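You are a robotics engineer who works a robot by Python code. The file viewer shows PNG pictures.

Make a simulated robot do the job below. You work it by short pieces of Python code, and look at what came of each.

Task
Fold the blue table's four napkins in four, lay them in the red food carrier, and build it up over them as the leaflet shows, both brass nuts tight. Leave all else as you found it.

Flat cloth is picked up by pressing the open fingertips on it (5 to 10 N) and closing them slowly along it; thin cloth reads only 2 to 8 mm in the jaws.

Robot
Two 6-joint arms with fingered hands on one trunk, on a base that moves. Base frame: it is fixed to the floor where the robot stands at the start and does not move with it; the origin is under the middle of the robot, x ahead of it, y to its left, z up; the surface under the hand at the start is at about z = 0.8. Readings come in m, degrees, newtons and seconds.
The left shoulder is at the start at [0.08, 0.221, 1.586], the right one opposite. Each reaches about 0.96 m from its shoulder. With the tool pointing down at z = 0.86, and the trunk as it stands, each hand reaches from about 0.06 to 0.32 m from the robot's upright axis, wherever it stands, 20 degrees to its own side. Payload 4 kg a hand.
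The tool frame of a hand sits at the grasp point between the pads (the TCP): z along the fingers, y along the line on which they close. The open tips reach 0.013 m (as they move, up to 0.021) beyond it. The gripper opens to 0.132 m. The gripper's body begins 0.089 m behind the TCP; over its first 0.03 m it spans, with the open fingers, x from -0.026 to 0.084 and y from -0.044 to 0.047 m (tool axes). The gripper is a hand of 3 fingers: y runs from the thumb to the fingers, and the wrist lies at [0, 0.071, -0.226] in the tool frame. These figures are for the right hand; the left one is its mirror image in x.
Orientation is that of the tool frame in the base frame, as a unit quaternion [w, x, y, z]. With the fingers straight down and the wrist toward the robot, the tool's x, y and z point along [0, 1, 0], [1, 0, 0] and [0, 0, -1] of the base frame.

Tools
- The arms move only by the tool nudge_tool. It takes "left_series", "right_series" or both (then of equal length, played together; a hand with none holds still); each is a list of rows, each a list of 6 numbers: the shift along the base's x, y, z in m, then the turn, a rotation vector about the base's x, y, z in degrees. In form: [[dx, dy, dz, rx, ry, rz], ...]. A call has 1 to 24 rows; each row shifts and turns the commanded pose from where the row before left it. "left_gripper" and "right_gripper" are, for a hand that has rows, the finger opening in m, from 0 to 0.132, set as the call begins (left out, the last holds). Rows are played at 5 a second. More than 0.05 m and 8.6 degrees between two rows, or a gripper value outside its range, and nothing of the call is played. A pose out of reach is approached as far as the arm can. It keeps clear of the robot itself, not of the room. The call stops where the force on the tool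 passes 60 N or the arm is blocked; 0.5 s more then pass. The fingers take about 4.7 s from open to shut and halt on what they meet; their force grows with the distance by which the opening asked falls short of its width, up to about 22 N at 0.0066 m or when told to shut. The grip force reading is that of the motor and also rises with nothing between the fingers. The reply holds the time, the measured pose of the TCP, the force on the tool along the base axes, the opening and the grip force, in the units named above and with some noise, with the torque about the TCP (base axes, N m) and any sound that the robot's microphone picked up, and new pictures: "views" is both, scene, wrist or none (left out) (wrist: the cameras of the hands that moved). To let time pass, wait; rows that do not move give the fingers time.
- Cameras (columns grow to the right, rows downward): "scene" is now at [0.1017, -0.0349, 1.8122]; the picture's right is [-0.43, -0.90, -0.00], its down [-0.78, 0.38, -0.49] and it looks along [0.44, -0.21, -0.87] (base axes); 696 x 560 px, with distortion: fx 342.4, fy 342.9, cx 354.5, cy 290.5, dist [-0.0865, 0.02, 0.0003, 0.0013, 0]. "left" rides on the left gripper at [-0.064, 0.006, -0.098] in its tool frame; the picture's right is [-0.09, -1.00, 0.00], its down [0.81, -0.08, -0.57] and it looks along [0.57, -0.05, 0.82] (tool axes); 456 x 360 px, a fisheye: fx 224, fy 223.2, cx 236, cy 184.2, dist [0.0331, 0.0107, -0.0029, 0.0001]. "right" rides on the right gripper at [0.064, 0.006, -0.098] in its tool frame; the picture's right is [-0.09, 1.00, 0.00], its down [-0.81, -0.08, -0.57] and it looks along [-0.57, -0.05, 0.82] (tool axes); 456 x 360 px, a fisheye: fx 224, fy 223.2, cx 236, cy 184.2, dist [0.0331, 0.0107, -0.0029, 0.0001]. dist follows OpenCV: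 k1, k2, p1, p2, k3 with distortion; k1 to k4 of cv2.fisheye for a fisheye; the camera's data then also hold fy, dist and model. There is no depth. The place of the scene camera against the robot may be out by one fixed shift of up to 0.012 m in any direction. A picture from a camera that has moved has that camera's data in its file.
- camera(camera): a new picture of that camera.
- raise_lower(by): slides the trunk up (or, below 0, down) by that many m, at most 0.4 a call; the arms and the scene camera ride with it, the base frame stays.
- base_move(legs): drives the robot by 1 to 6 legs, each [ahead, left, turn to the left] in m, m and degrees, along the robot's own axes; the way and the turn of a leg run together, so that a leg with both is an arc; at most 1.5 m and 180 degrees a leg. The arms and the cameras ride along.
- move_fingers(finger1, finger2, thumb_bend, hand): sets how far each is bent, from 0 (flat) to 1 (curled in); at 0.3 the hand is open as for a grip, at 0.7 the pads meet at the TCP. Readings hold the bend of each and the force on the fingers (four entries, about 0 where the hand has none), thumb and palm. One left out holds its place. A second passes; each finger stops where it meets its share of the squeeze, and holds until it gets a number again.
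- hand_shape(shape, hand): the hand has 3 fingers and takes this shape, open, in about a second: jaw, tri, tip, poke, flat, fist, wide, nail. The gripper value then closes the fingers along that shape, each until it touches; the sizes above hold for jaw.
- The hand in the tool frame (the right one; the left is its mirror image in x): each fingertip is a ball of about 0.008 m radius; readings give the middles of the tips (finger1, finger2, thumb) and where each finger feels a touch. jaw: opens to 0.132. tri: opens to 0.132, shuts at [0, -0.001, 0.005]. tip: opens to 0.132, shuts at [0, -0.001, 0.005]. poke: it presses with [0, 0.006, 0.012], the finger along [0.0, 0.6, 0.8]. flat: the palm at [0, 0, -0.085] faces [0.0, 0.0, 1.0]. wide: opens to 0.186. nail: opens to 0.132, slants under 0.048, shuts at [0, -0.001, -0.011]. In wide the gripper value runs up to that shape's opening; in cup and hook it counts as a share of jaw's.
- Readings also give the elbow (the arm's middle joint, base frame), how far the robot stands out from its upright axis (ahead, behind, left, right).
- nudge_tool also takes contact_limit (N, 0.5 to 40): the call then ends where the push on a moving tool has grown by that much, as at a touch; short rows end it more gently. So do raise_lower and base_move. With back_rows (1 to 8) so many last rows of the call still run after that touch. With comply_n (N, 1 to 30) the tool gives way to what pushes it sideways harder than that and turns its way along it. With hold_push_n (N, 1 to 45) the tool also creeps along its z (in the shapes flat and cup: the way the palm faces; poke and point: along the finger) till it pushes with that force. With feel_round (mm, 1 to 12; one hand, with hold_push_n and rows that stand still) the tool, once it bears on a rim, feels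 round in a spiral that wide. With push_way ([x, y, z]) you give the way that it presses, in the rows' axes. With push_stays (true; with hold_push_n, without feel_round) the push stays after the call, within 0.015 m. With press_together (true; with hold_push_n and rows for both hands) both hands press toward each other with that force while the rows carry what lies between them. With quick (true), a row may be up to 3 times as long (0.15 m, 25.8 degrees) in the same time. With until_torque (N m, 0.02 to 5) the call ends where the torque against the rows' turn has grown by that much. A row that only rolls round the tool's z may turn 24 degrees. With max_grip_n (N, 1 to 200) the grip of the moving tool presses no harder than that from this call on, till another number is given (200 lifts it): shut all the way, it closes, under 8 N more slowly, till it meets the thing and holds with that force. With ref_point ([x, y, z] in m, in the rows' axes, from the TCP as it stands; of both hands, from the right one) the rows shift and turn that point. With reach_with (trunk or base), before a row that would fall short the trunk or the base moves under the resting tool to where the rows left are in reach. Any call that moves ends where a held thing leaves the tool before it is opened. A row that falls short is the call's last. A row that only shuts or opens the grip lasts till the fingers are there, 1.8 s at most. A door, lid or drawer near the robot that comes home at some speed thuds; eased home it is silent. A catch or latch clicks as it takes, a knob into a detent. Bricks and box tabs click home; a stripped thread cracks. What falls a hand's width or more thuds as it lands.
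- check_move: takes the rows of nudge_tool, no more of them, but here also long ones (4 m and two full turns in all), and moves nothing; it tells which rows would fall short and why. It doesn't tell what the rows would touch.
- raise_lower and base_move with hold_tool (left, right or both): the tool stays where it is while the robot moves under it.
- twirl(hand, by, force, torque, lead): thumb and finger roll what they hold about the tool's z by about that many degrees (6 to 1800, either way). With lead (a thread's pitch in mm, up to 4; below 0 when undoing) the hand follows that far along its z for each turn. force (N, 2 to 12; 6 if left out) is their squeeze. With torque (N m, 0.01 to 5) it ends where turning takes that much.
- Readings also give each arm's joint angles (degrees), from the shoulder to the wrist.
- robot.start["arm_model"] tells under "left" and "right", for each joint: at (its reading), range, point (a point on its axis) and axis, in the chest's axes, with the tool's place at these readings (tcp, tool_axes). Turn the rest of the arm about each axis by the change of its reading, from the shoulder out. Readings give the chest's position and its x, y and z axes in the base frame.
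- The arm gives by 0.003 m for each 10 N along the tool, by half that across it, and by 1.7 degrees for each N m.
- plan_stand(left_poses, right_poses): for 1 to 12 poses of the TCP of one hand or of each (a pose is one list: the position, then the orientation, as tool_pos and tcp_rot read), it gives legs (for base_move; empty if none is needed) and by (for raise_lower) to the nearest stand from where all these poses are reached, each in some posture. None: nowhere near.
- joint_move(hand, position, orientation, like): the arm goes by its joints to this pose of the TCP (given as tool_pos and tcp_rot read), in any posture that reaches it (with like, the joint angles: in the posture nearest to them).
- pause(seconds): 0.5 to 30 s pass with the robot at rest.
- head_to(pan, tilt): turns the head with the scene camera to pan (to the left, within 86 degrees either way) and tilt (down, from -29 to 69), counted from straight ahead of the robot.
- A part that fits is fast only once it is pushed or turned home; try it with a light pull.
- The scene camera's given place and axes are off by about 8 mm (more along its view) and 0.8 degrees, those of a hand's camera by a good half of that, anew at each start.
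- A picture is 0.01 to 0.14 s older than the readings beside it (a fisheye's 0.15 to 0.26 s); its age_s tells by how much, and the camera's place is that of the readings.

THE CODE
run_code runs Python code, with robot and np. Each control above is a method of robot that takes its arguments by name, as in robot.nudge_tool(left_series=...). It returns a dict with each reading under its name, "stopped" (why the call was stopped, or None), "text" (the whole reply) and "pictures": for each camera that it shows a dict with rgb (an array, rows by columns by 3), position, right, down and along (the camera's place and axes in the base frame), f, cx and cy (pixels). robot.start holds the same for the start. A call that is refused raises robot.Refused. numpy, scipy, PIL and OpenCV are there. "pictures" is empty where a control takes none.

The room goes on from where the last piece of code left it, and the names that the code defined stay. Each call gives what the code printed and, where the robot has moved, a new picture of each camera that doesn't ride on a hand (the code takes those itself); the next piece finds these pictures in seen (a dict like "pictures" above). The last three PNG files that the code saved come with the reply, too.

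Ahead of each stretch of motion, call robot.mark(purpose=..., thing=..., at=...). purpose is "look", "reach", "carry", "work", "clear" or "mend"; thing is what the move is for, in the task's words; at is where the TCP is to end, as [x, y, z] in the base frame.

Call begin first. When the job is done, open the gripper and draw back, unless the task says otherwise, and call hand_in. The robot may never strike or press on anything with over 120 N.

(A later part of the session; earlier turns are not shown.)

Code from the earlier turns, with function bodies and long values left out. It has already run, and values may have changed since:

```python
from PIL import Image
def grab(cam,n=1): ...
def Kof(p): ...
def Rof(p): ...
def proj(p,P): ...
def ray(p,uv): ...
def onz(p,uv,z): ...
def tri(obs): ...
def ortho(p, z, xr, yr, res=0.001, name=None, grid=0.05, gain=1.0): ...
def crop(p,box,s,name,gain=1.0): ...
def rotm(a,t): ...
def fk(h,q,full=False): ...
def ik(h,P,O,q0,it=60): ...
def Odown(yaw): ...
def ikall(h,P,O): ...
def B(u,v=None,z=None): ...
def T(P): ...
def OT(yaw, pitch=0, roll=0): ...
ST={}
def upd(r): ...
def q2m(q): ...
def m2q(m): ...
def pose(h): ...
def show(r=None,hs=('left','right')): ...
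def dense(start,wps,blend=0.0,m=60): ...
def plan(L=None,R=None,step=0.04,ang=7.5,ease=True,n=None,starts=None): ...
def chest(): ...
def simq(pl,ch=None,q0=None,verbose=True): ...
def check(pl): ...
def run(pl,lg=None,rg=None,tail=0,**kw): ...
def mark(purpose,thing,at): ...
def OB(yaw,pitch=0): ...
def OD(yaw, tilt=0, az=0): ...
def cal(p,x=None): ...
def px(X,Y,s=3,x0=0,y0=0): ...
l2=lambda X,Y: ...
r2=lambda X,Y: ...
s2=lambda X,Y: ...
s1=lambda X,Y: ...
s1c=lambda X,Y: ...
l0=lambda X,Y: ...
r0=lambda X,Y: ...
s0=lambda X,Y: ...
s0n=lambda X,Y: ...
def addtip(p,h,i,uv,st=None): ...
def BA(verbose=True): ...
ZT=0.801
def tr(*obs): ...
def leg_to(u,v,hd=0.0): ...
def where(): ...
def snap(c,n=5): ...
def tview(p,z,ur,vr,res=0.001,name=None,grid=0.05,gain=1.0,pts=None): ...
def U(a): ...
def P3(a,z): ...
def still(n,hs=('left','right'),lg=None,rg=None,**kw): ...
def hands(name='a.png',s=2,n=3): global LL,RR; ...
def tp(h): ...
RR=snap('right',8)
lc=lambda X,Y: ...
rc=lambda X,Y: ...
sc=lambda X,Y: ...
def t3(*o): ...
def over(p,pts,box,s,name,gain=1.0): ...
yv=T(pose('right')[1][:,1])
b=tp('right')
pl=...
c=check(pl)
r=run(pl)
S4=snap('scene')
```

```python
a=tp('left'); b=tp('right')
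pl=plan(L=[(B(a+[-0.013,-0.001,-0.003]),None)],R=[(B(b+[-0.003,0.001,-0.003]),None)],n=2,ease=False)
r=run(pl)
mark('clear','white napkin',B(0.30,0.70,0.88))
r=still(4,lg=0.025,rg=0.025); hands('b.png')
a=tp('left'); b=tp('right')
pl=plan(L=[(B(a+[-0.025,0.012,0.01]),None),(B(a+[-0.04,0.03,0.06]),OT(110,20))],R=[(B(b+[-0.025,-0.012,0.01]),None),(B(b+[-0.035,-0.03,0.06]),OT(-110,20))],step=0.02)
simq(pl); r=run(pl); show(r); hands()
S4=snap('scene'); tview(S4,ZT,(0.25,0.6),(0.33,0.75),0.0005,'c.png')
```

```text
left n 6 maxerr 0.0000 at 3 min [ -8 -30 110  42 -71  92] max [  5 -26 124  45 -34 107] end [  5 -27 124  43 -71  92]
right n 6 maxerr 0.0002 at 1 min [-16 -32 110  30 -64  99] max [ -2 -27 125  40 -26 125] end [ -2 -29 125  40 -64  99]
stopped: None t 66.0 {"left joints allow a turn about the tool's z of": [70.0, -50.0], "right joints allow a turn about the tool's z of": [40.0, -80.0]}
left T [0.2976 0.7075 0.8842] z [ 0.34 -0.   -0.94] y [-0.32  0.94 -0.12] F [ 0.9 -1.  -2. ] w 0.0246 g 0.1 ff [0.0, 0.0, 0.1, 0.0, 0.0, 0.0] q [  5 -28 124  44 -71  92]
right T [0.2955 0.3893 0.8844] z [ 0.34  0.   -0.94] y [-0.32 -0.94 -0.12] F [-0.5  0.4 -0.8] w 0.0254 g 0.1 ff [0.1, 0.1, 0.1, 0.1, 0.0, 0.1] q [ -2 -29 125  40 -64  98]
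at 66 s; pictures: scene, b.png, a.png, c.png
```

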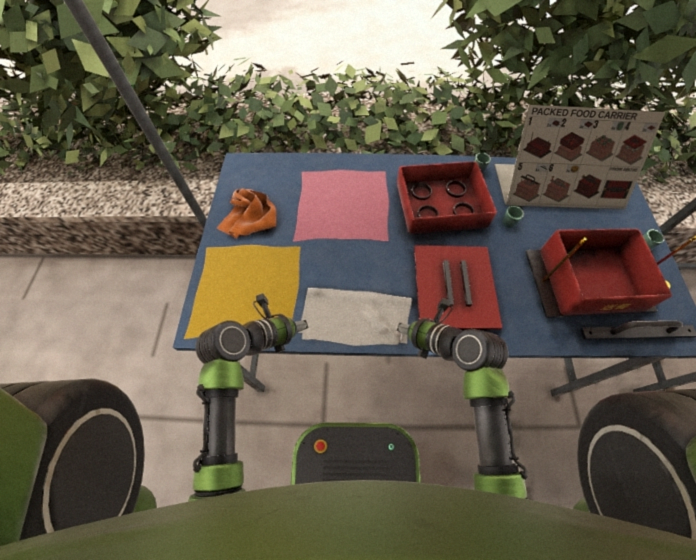

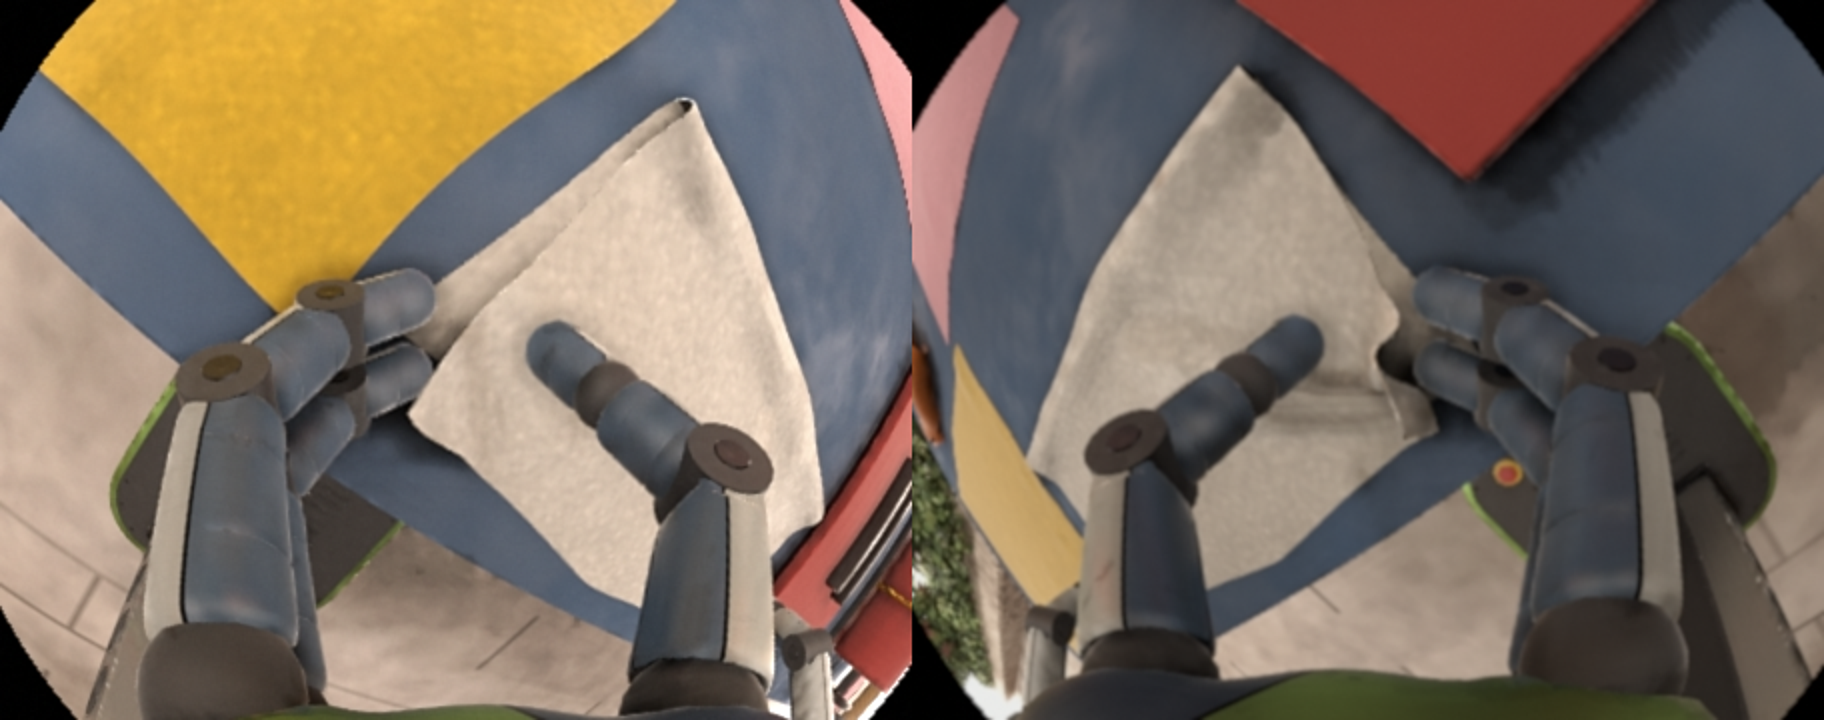

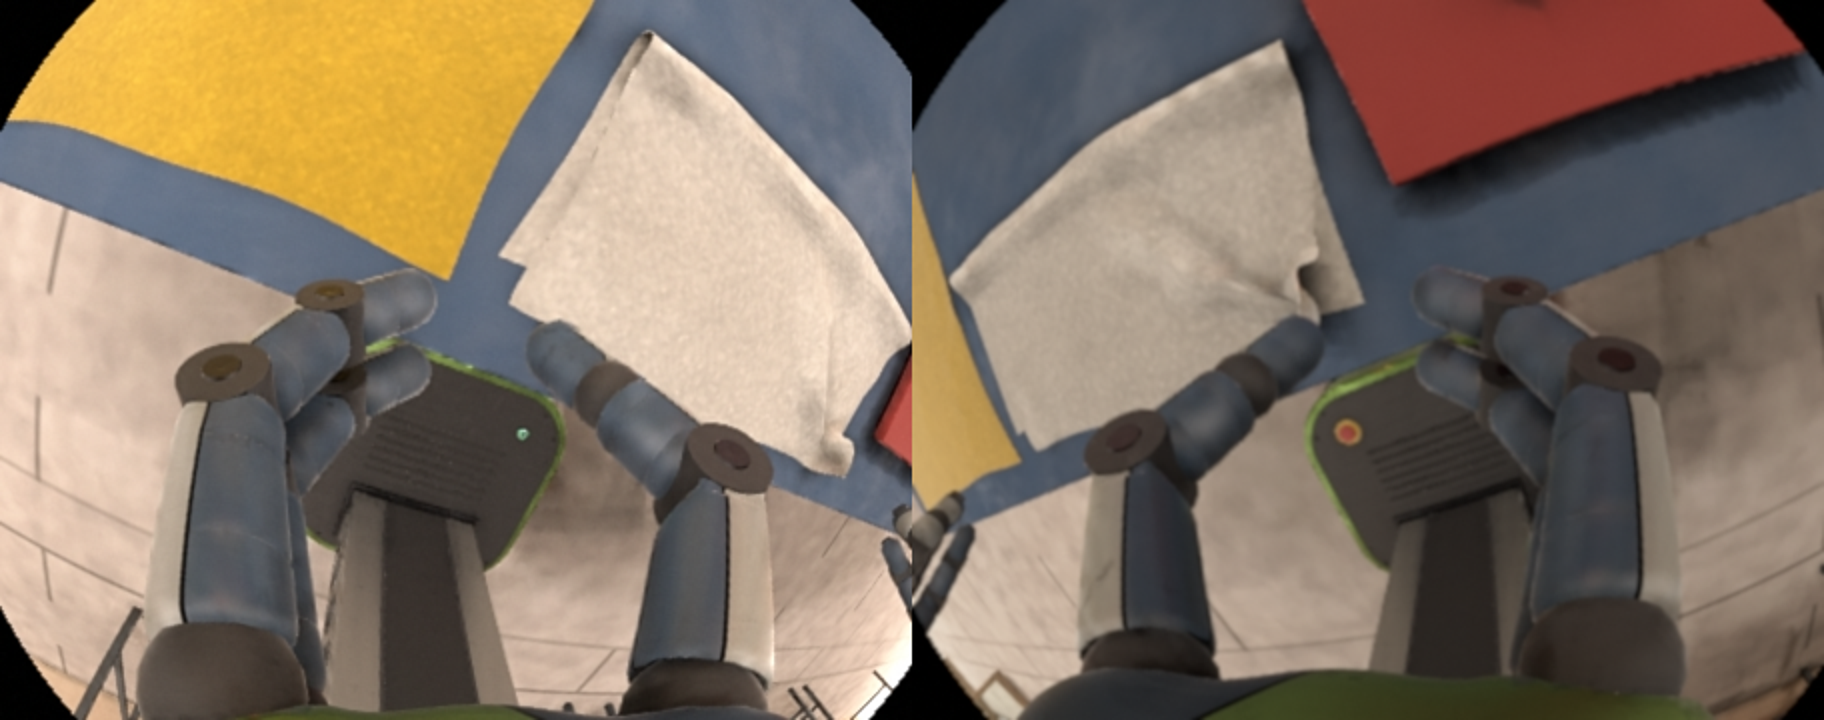

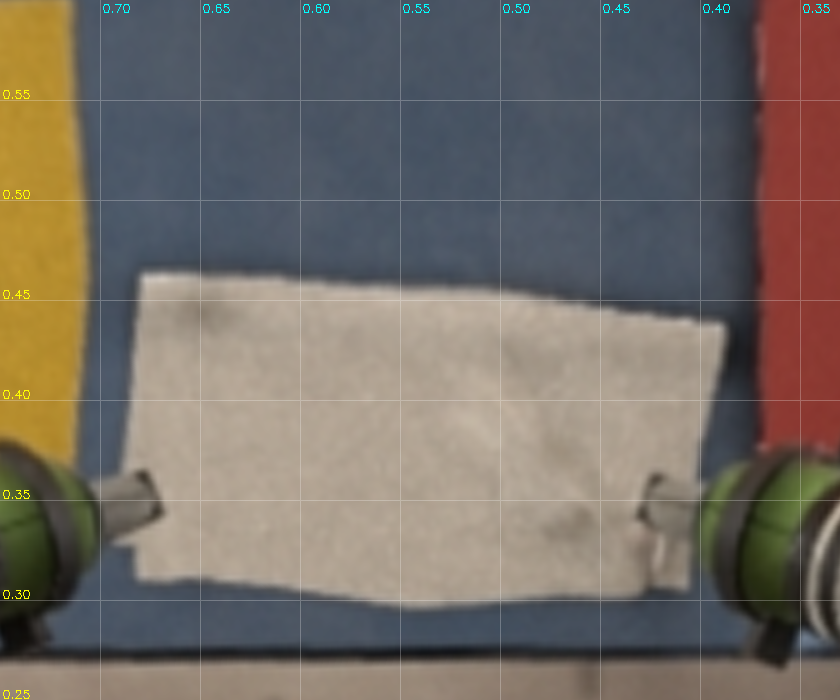

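```python
def pinch(hs,shift,push=8,n=10,extra=3):
    # hs: hands; shift: table-frame xy shift of each hand while closing
    a={}
    for h,s in zip(hs,shift):
        d=B(s[0],s[1],0)/n; a[h+'_series']=[list(d)+[0,0,0]]*n+[[0]*6]*extra; a[h+'_gripper']=0
    return upd(robot.nudge_tool(hold_push_n=push,max_grip_n=7,**a))
g=np.array([0.373,0.444]); ya=-4
mark('reach','white napkin',P3(g,0.817))
pl=plan(R=[(P3(g+[-0.01,-0.005],0.86),OT(-90+ya,3)),(P3(g,0.826),OT(-90+ya))],step=0.025)
simq(pl); r=run(pl,rg=0.044); r=still(6,('right',),hold_push_n=8); show(r,('right',)); hands('b.png')
mark('work','white napkin',B(0.385,0.655,0.83))
r=pinch(['right'],[(0.0014,0.02)]); show(r,('right',)); print(ST['right_fingertips']); hands()
```

```text
right n 6 maxerr 0.0000 at 2 min [ -9 -29  96  38 -87  98] max [ -2  -1 125  40 -65 105] end [ -9  -1  96  39 -85 103]
stopped: None t 69.2 {'left_mean force': [0.44, -0.94, -2.39], 'right_mean force': [-0.25, 0.49, 1.89], "right joints allow a turn about the tool's z of": [60.0, -50.0]}
right T [0.3739 0.4446 0.8151] z [ 0. -0. -1.] y [-0.07 -1.    0.  ] F [-0.4 -0.3  9.1] w 0.044 g 0.0 ff [0.0, 0.0, 0.1, 0.0, 0.0, 0.1] q [ -9  -2  95  39 -83 102]
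stopped: None t 72.1 {'left_mean force': [0.44, -0.91, -2.39], 'right_mean force': [-0.37, -1.07, 7.99], "right joints allow a turn about the tool's z of": [50.0, -60.0]}
right T [0.3756 0.464  0.8153] z [ 0.   -0.01 -1.  ] y [-0.07 -1.    0.01] F [-0.6 -1.   6.5] w 0.0 g 7.5 ff [0.0, 0.0, 0.0, 0.0, 0.1, 0.0] q [-12  -1  94  38 -82 105]
[[0.0118, 0.0104, 0.0054], [-0.012, 0.0096, 0.0047], [-0.0002, -0.0063, 0.0038]]
at 72 s; pictures: scene, b.png, a.png
```

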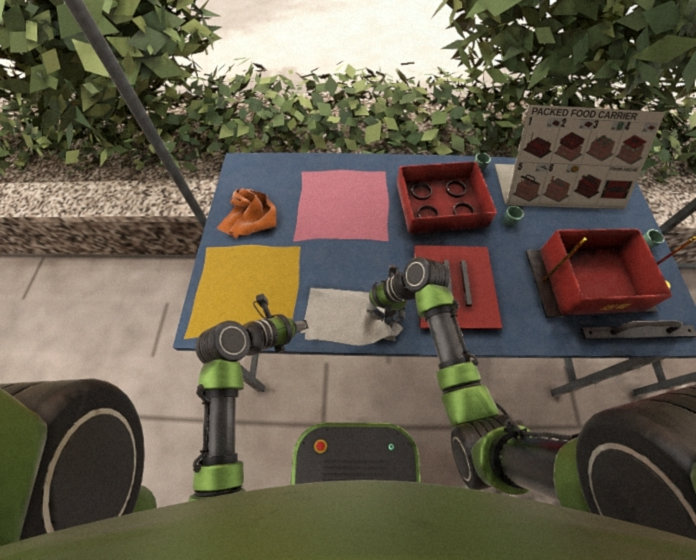

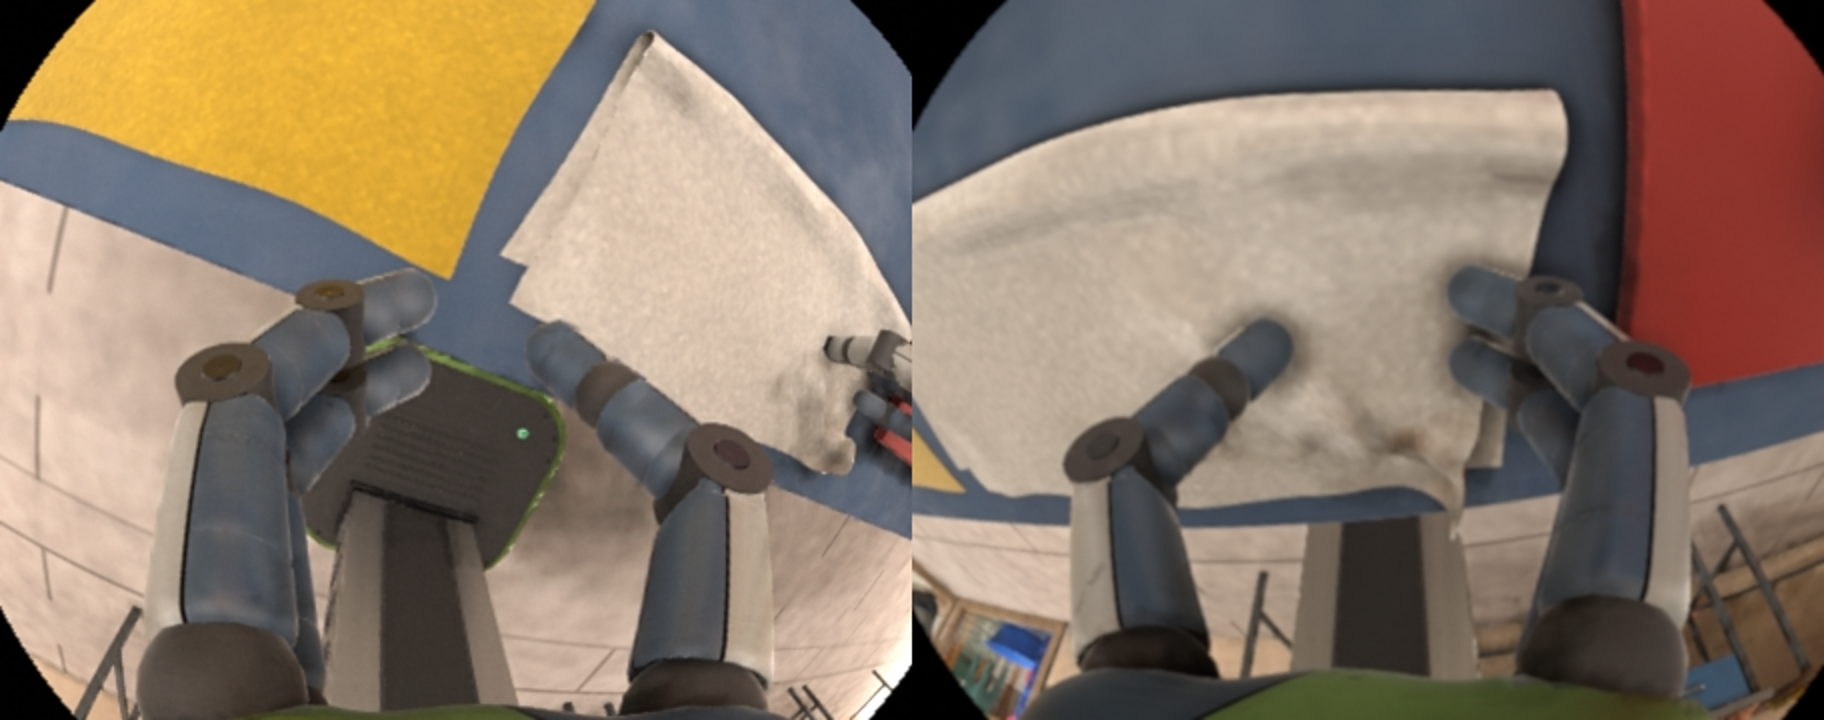

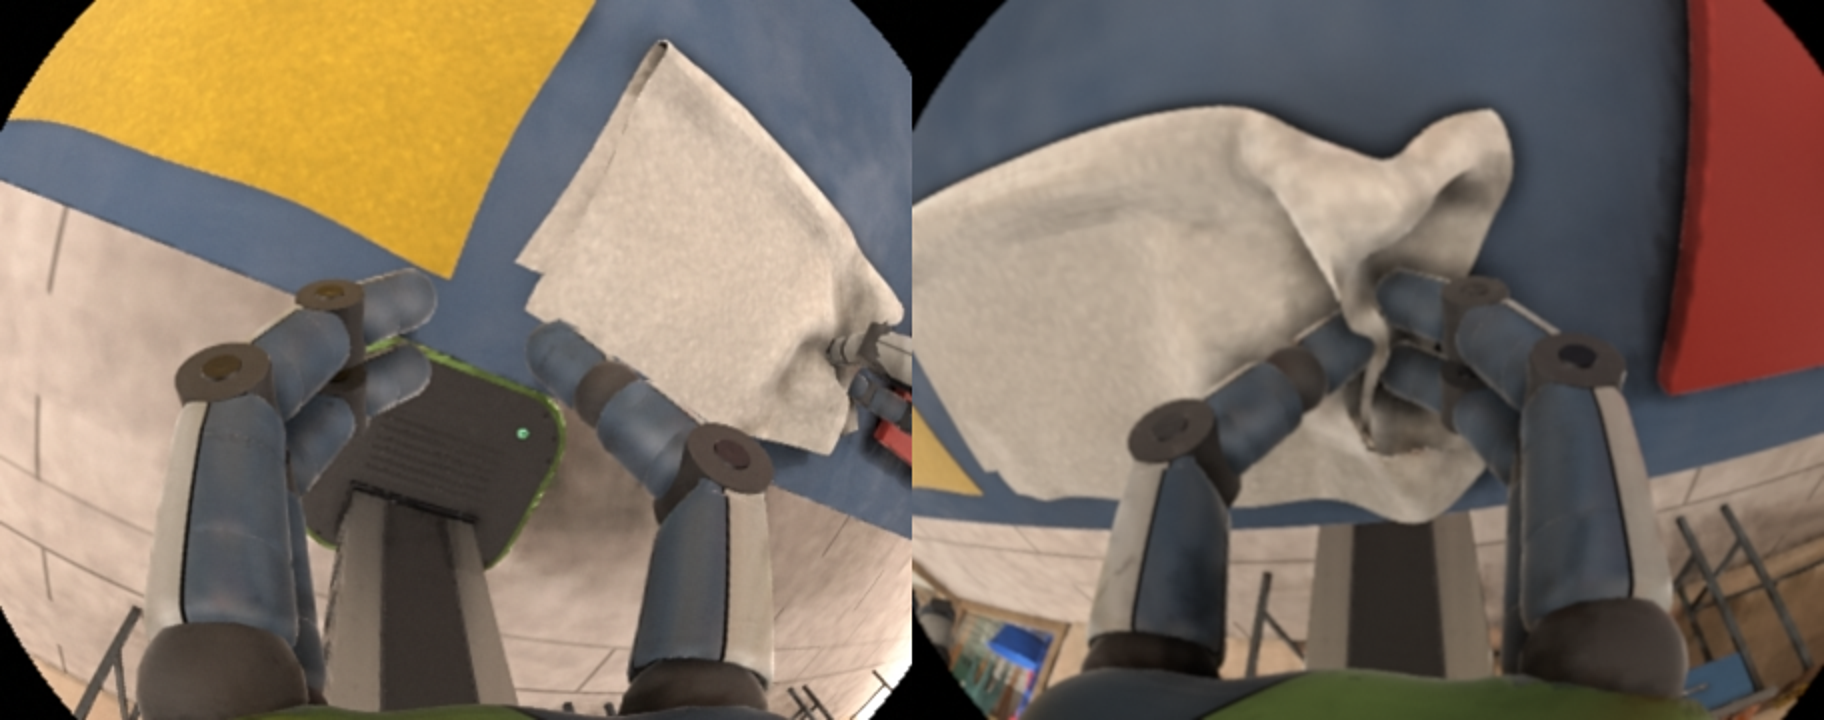

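```python
pl=plan(L=[(B(0.31,0.76,0.89),OT(105,18)),(B(0.33,0.82,0.90),OT(100,16)),(B(0.35,0.86,0.90),OT(95,14)),(B(0.36,0.88,0.90),OT(90,12))],
        R=[(B(0.377,0.478,0.85),OT(-94,0,-3)),(B(0.380,0.525,0.888),OT(-94,0,-12)),(B(0.384,0.58,0.877),OT(-94,0,-22)),(B(0.387,0.618,0.84),OT(-94,0,-30))],step=0.02,ang=5)
simq(pl); c=check(pl); assert 'fall short' not in c['text']
r=run(pl,max_grip_n=200); show(r); hands()
S4=snap('scene'); tview(S4,ZT,(0.25,0.6),(0.38,0.8),0.0005,'c.png')
```

```text
left n 13 maxerr 0.0001 at 13 min [   5  -27  107   43 -114   70] max [ 31   0 124  46 -71  92] end [  31    0  107   44 -114   70]
right n 13 maxerr 0.0001 at 1 min [-42   0  68   6 -90 105] max [-12  23  99  38 -82 136] end [-42  23  68   6 -82 136]
every row is in reach
left fingertips at the last pose, as now bent (base frame): [[0.557, 0.8, 0.897], [0.534, 0.805, 0.891], [0.536, 0.761, 0.896]]
right fingertips at the last pose, as now bent (base frame): [[0.518, 0.507, 0.838], [0.495, 0.515, 0.837], [0.51, 0.524, 0.831]]
stopped: None t 75.4 {"left joints allow a turn about the tool's z of": [0.0, -100.0], "right joints allow a turn about the tool's z of": [30.0, -70.0]}
left T [0.3606 0.8803 0.8996] z [ 0.21  0.   -0.98] y [0.   1.   0.01] F [ 0.2 -0.5 -1.1] w 0.0246 g 0.1 ff [0.0, 0.0, 0.1, 0.1, 0.1, 0.0] q [  31   -1  107   43 -114   69]
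right T [0.3866 0.618  0.837 ] z [ 0.   -0.5  -0.87] y [-0.07 -0.86  0.5 ] F [-0.4  0.5  0.1] w 0.0 g 21.9 ff [0.1, 0.0, 0.1, 0.0, 0.0, 0.0] q [-42  22  68   6 -82 136]
at 75 s; pictures: scene, a.png, c.png
```

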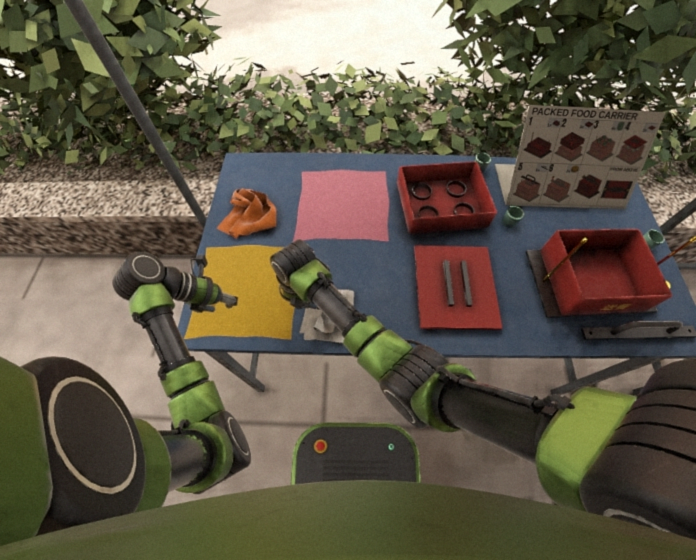

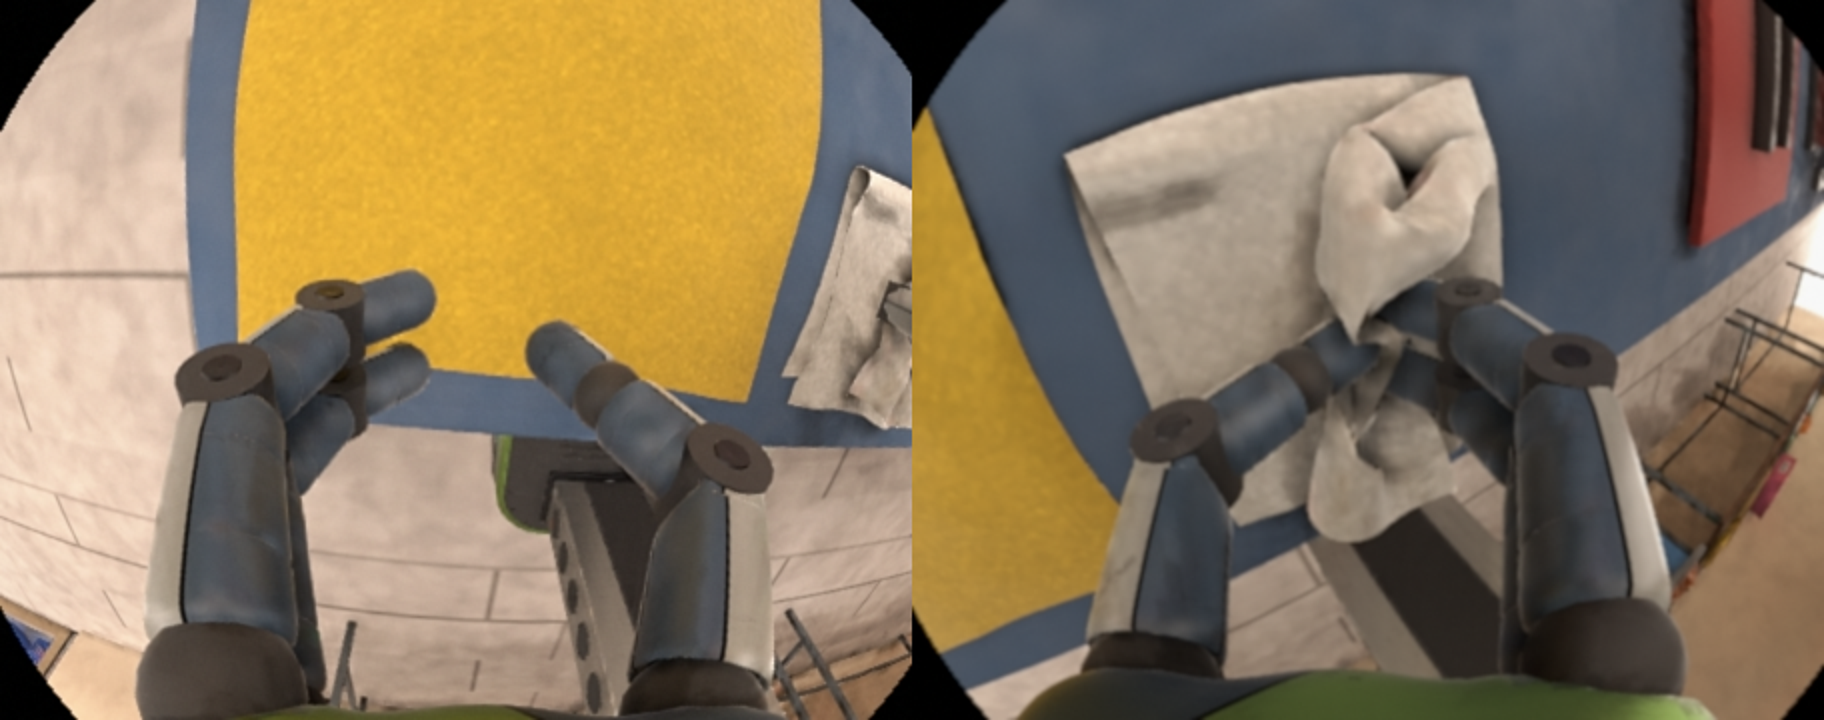

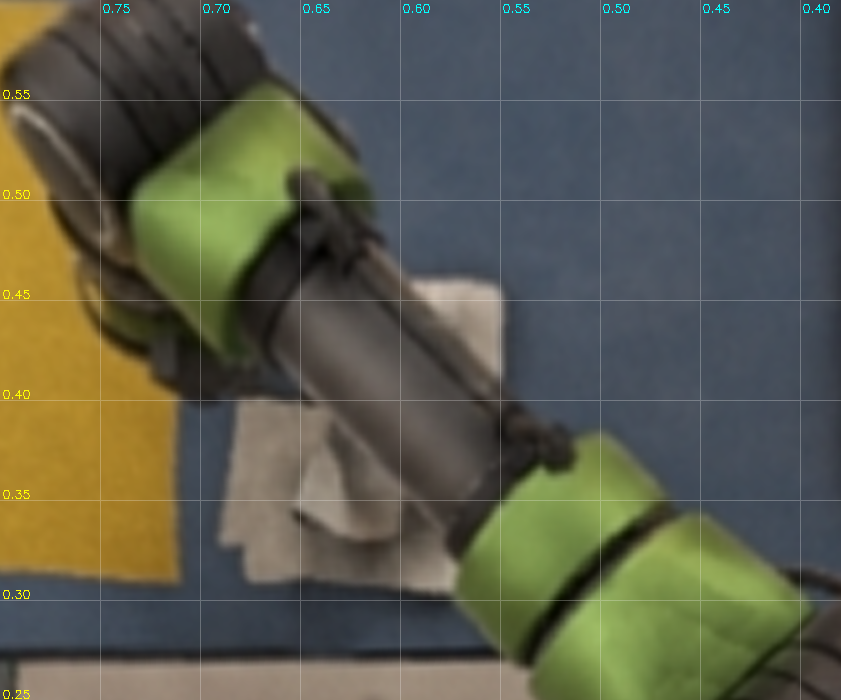

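```python
crop(RR,(60,20,330,300),4,'c.png')
mark('work','white napkin',B(0.39,0.72,0.84))
r=still(5,('right',),rg=0.035); RA=snap('right',3)
b=tp('right')
pl=plan(R=[(B(0.388,0.65,0.832),OT(-94,0,-18)),(B(0.391,0.70,0.826),OT(-94,0,-5))],step=0.012,ang=4)
simq(pl); c=check(pl); assert 'fall short' not in c['text']
r=run(pl); show(r,('right',)); RB=snap('right',3)
Image.fromarray(np.hstack([RA['rgb'],RB['rgb']])).resize((1824,720),Image.BICUBIC).save('a.png')
```

```text
right n 9 maxerr 0.0001 at 9 min [-42  21  68   6 -81 129] max [-40  23  71  26 -65 136] end [-40  21  68  26 -65 129]
every row is in reach
right fingertips at the last pose, as now bent (base frame): [[0.535, 0.572, 0.823], [0.512, 0.579, 0.823], [0.538, 0.626, 0.82]]
stopped: None t 79.9 {"right joints allow a turn about the tool's z of": [30.0, -90.0]}
right T [0.3903 0.6996 0.8256] z [-0.01 -0.09 -1.  ] y [-0.06 -0.99  0.09] F [ 0.1 -0.2 -0.4] w 0.0359 g 0.2 ff [0.0, 0.1, 0.1, 0.0, 0.1, 0.1] q [-40  21  68  26 -65 129]
at 80 s; pictures: scene, c.png, a.png
```

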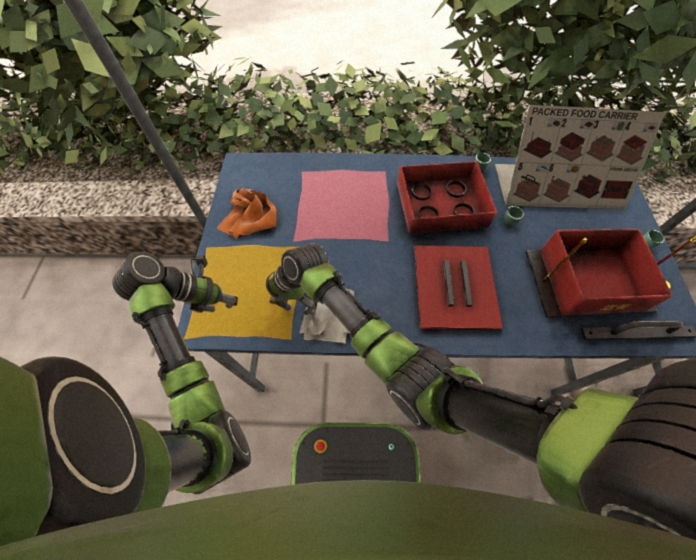

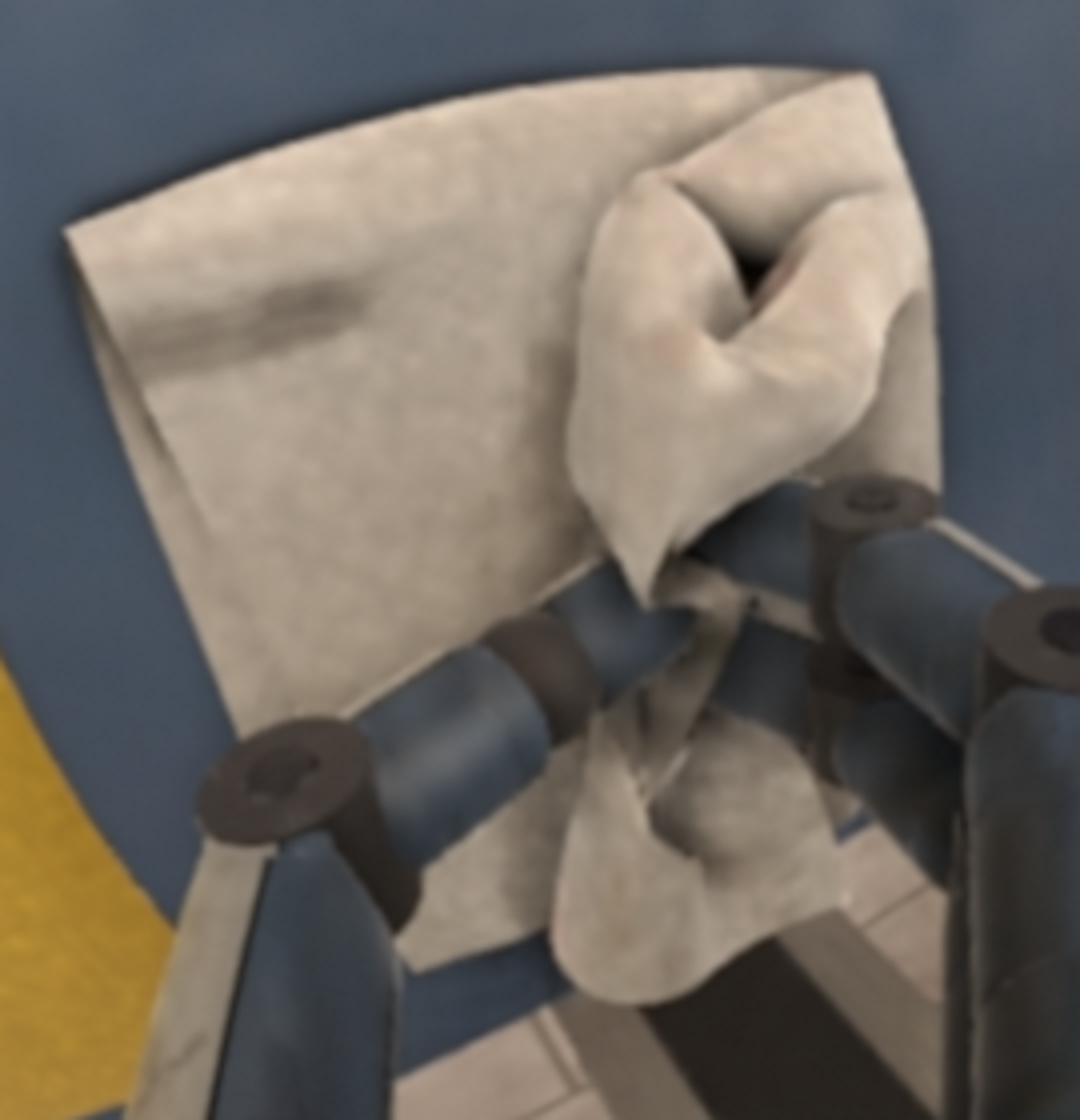

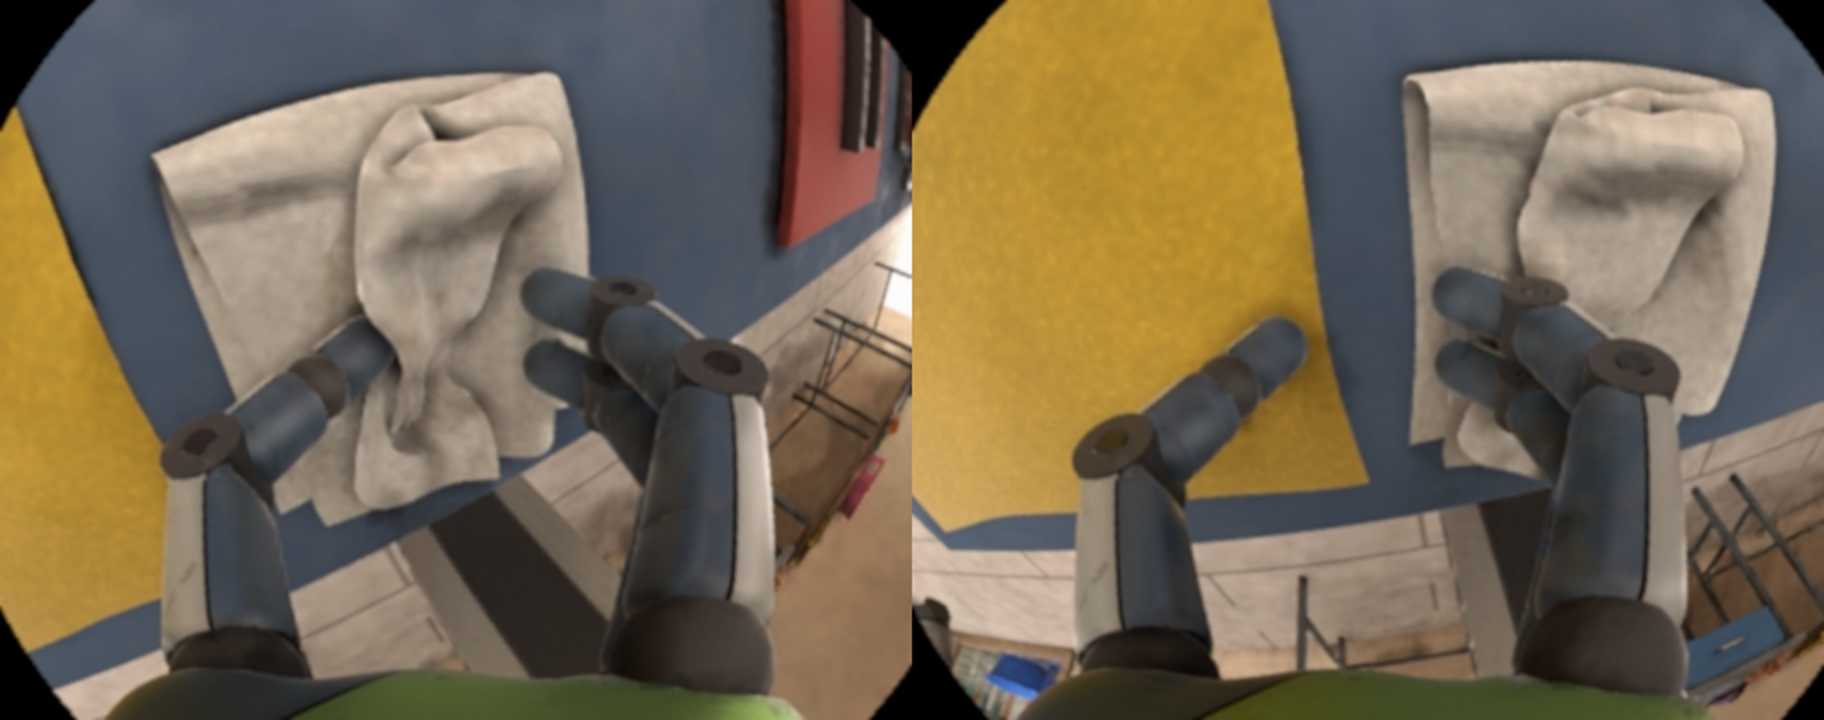

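```python
mark('mend','white napkin',B(0.39,0.55,0.89))
pl=plan(R=[(B(0.39,0.70,0.865),OT(-94,0,0)),(B(0.39,0.62,0.90),OT(-94,0,4)),(B(0.39,0.53,0.90),OT(-94,0,8))],step=0.035)
simq(pl); r=run(pl); show(r,('right',)); hands(n=6)
S4=snap('scene',10); crop(S4,(280,270,390,360),11,'c.png'); crop(RR,(40,40,300,280),5,'b.png')
```

```text
right n 8 maxerr 0.0000 at 2 min [-40   3  68  27 -85 115] max [-16  21 101  44 -65 129] end [-16   3 101  44 -85 115]
stopped: None t 82.0 {"right joints allow a turn about the tool's z of": [50.0, -50.0]}
right T [0.39   0.5302 0.9004] z [ 0.    0.14 -0.99] y [-0.08 -0.99 -0.14] F [-0.6  0.4 -0.2] w 0.0359 g 0.0 ff [0.1, 0.0, 0.0, 0.1, 0.1, 0.1] q [-16   3 102  44 -85 116]
at 82 s; pictures: scene, a.png, c.png, b.png
```

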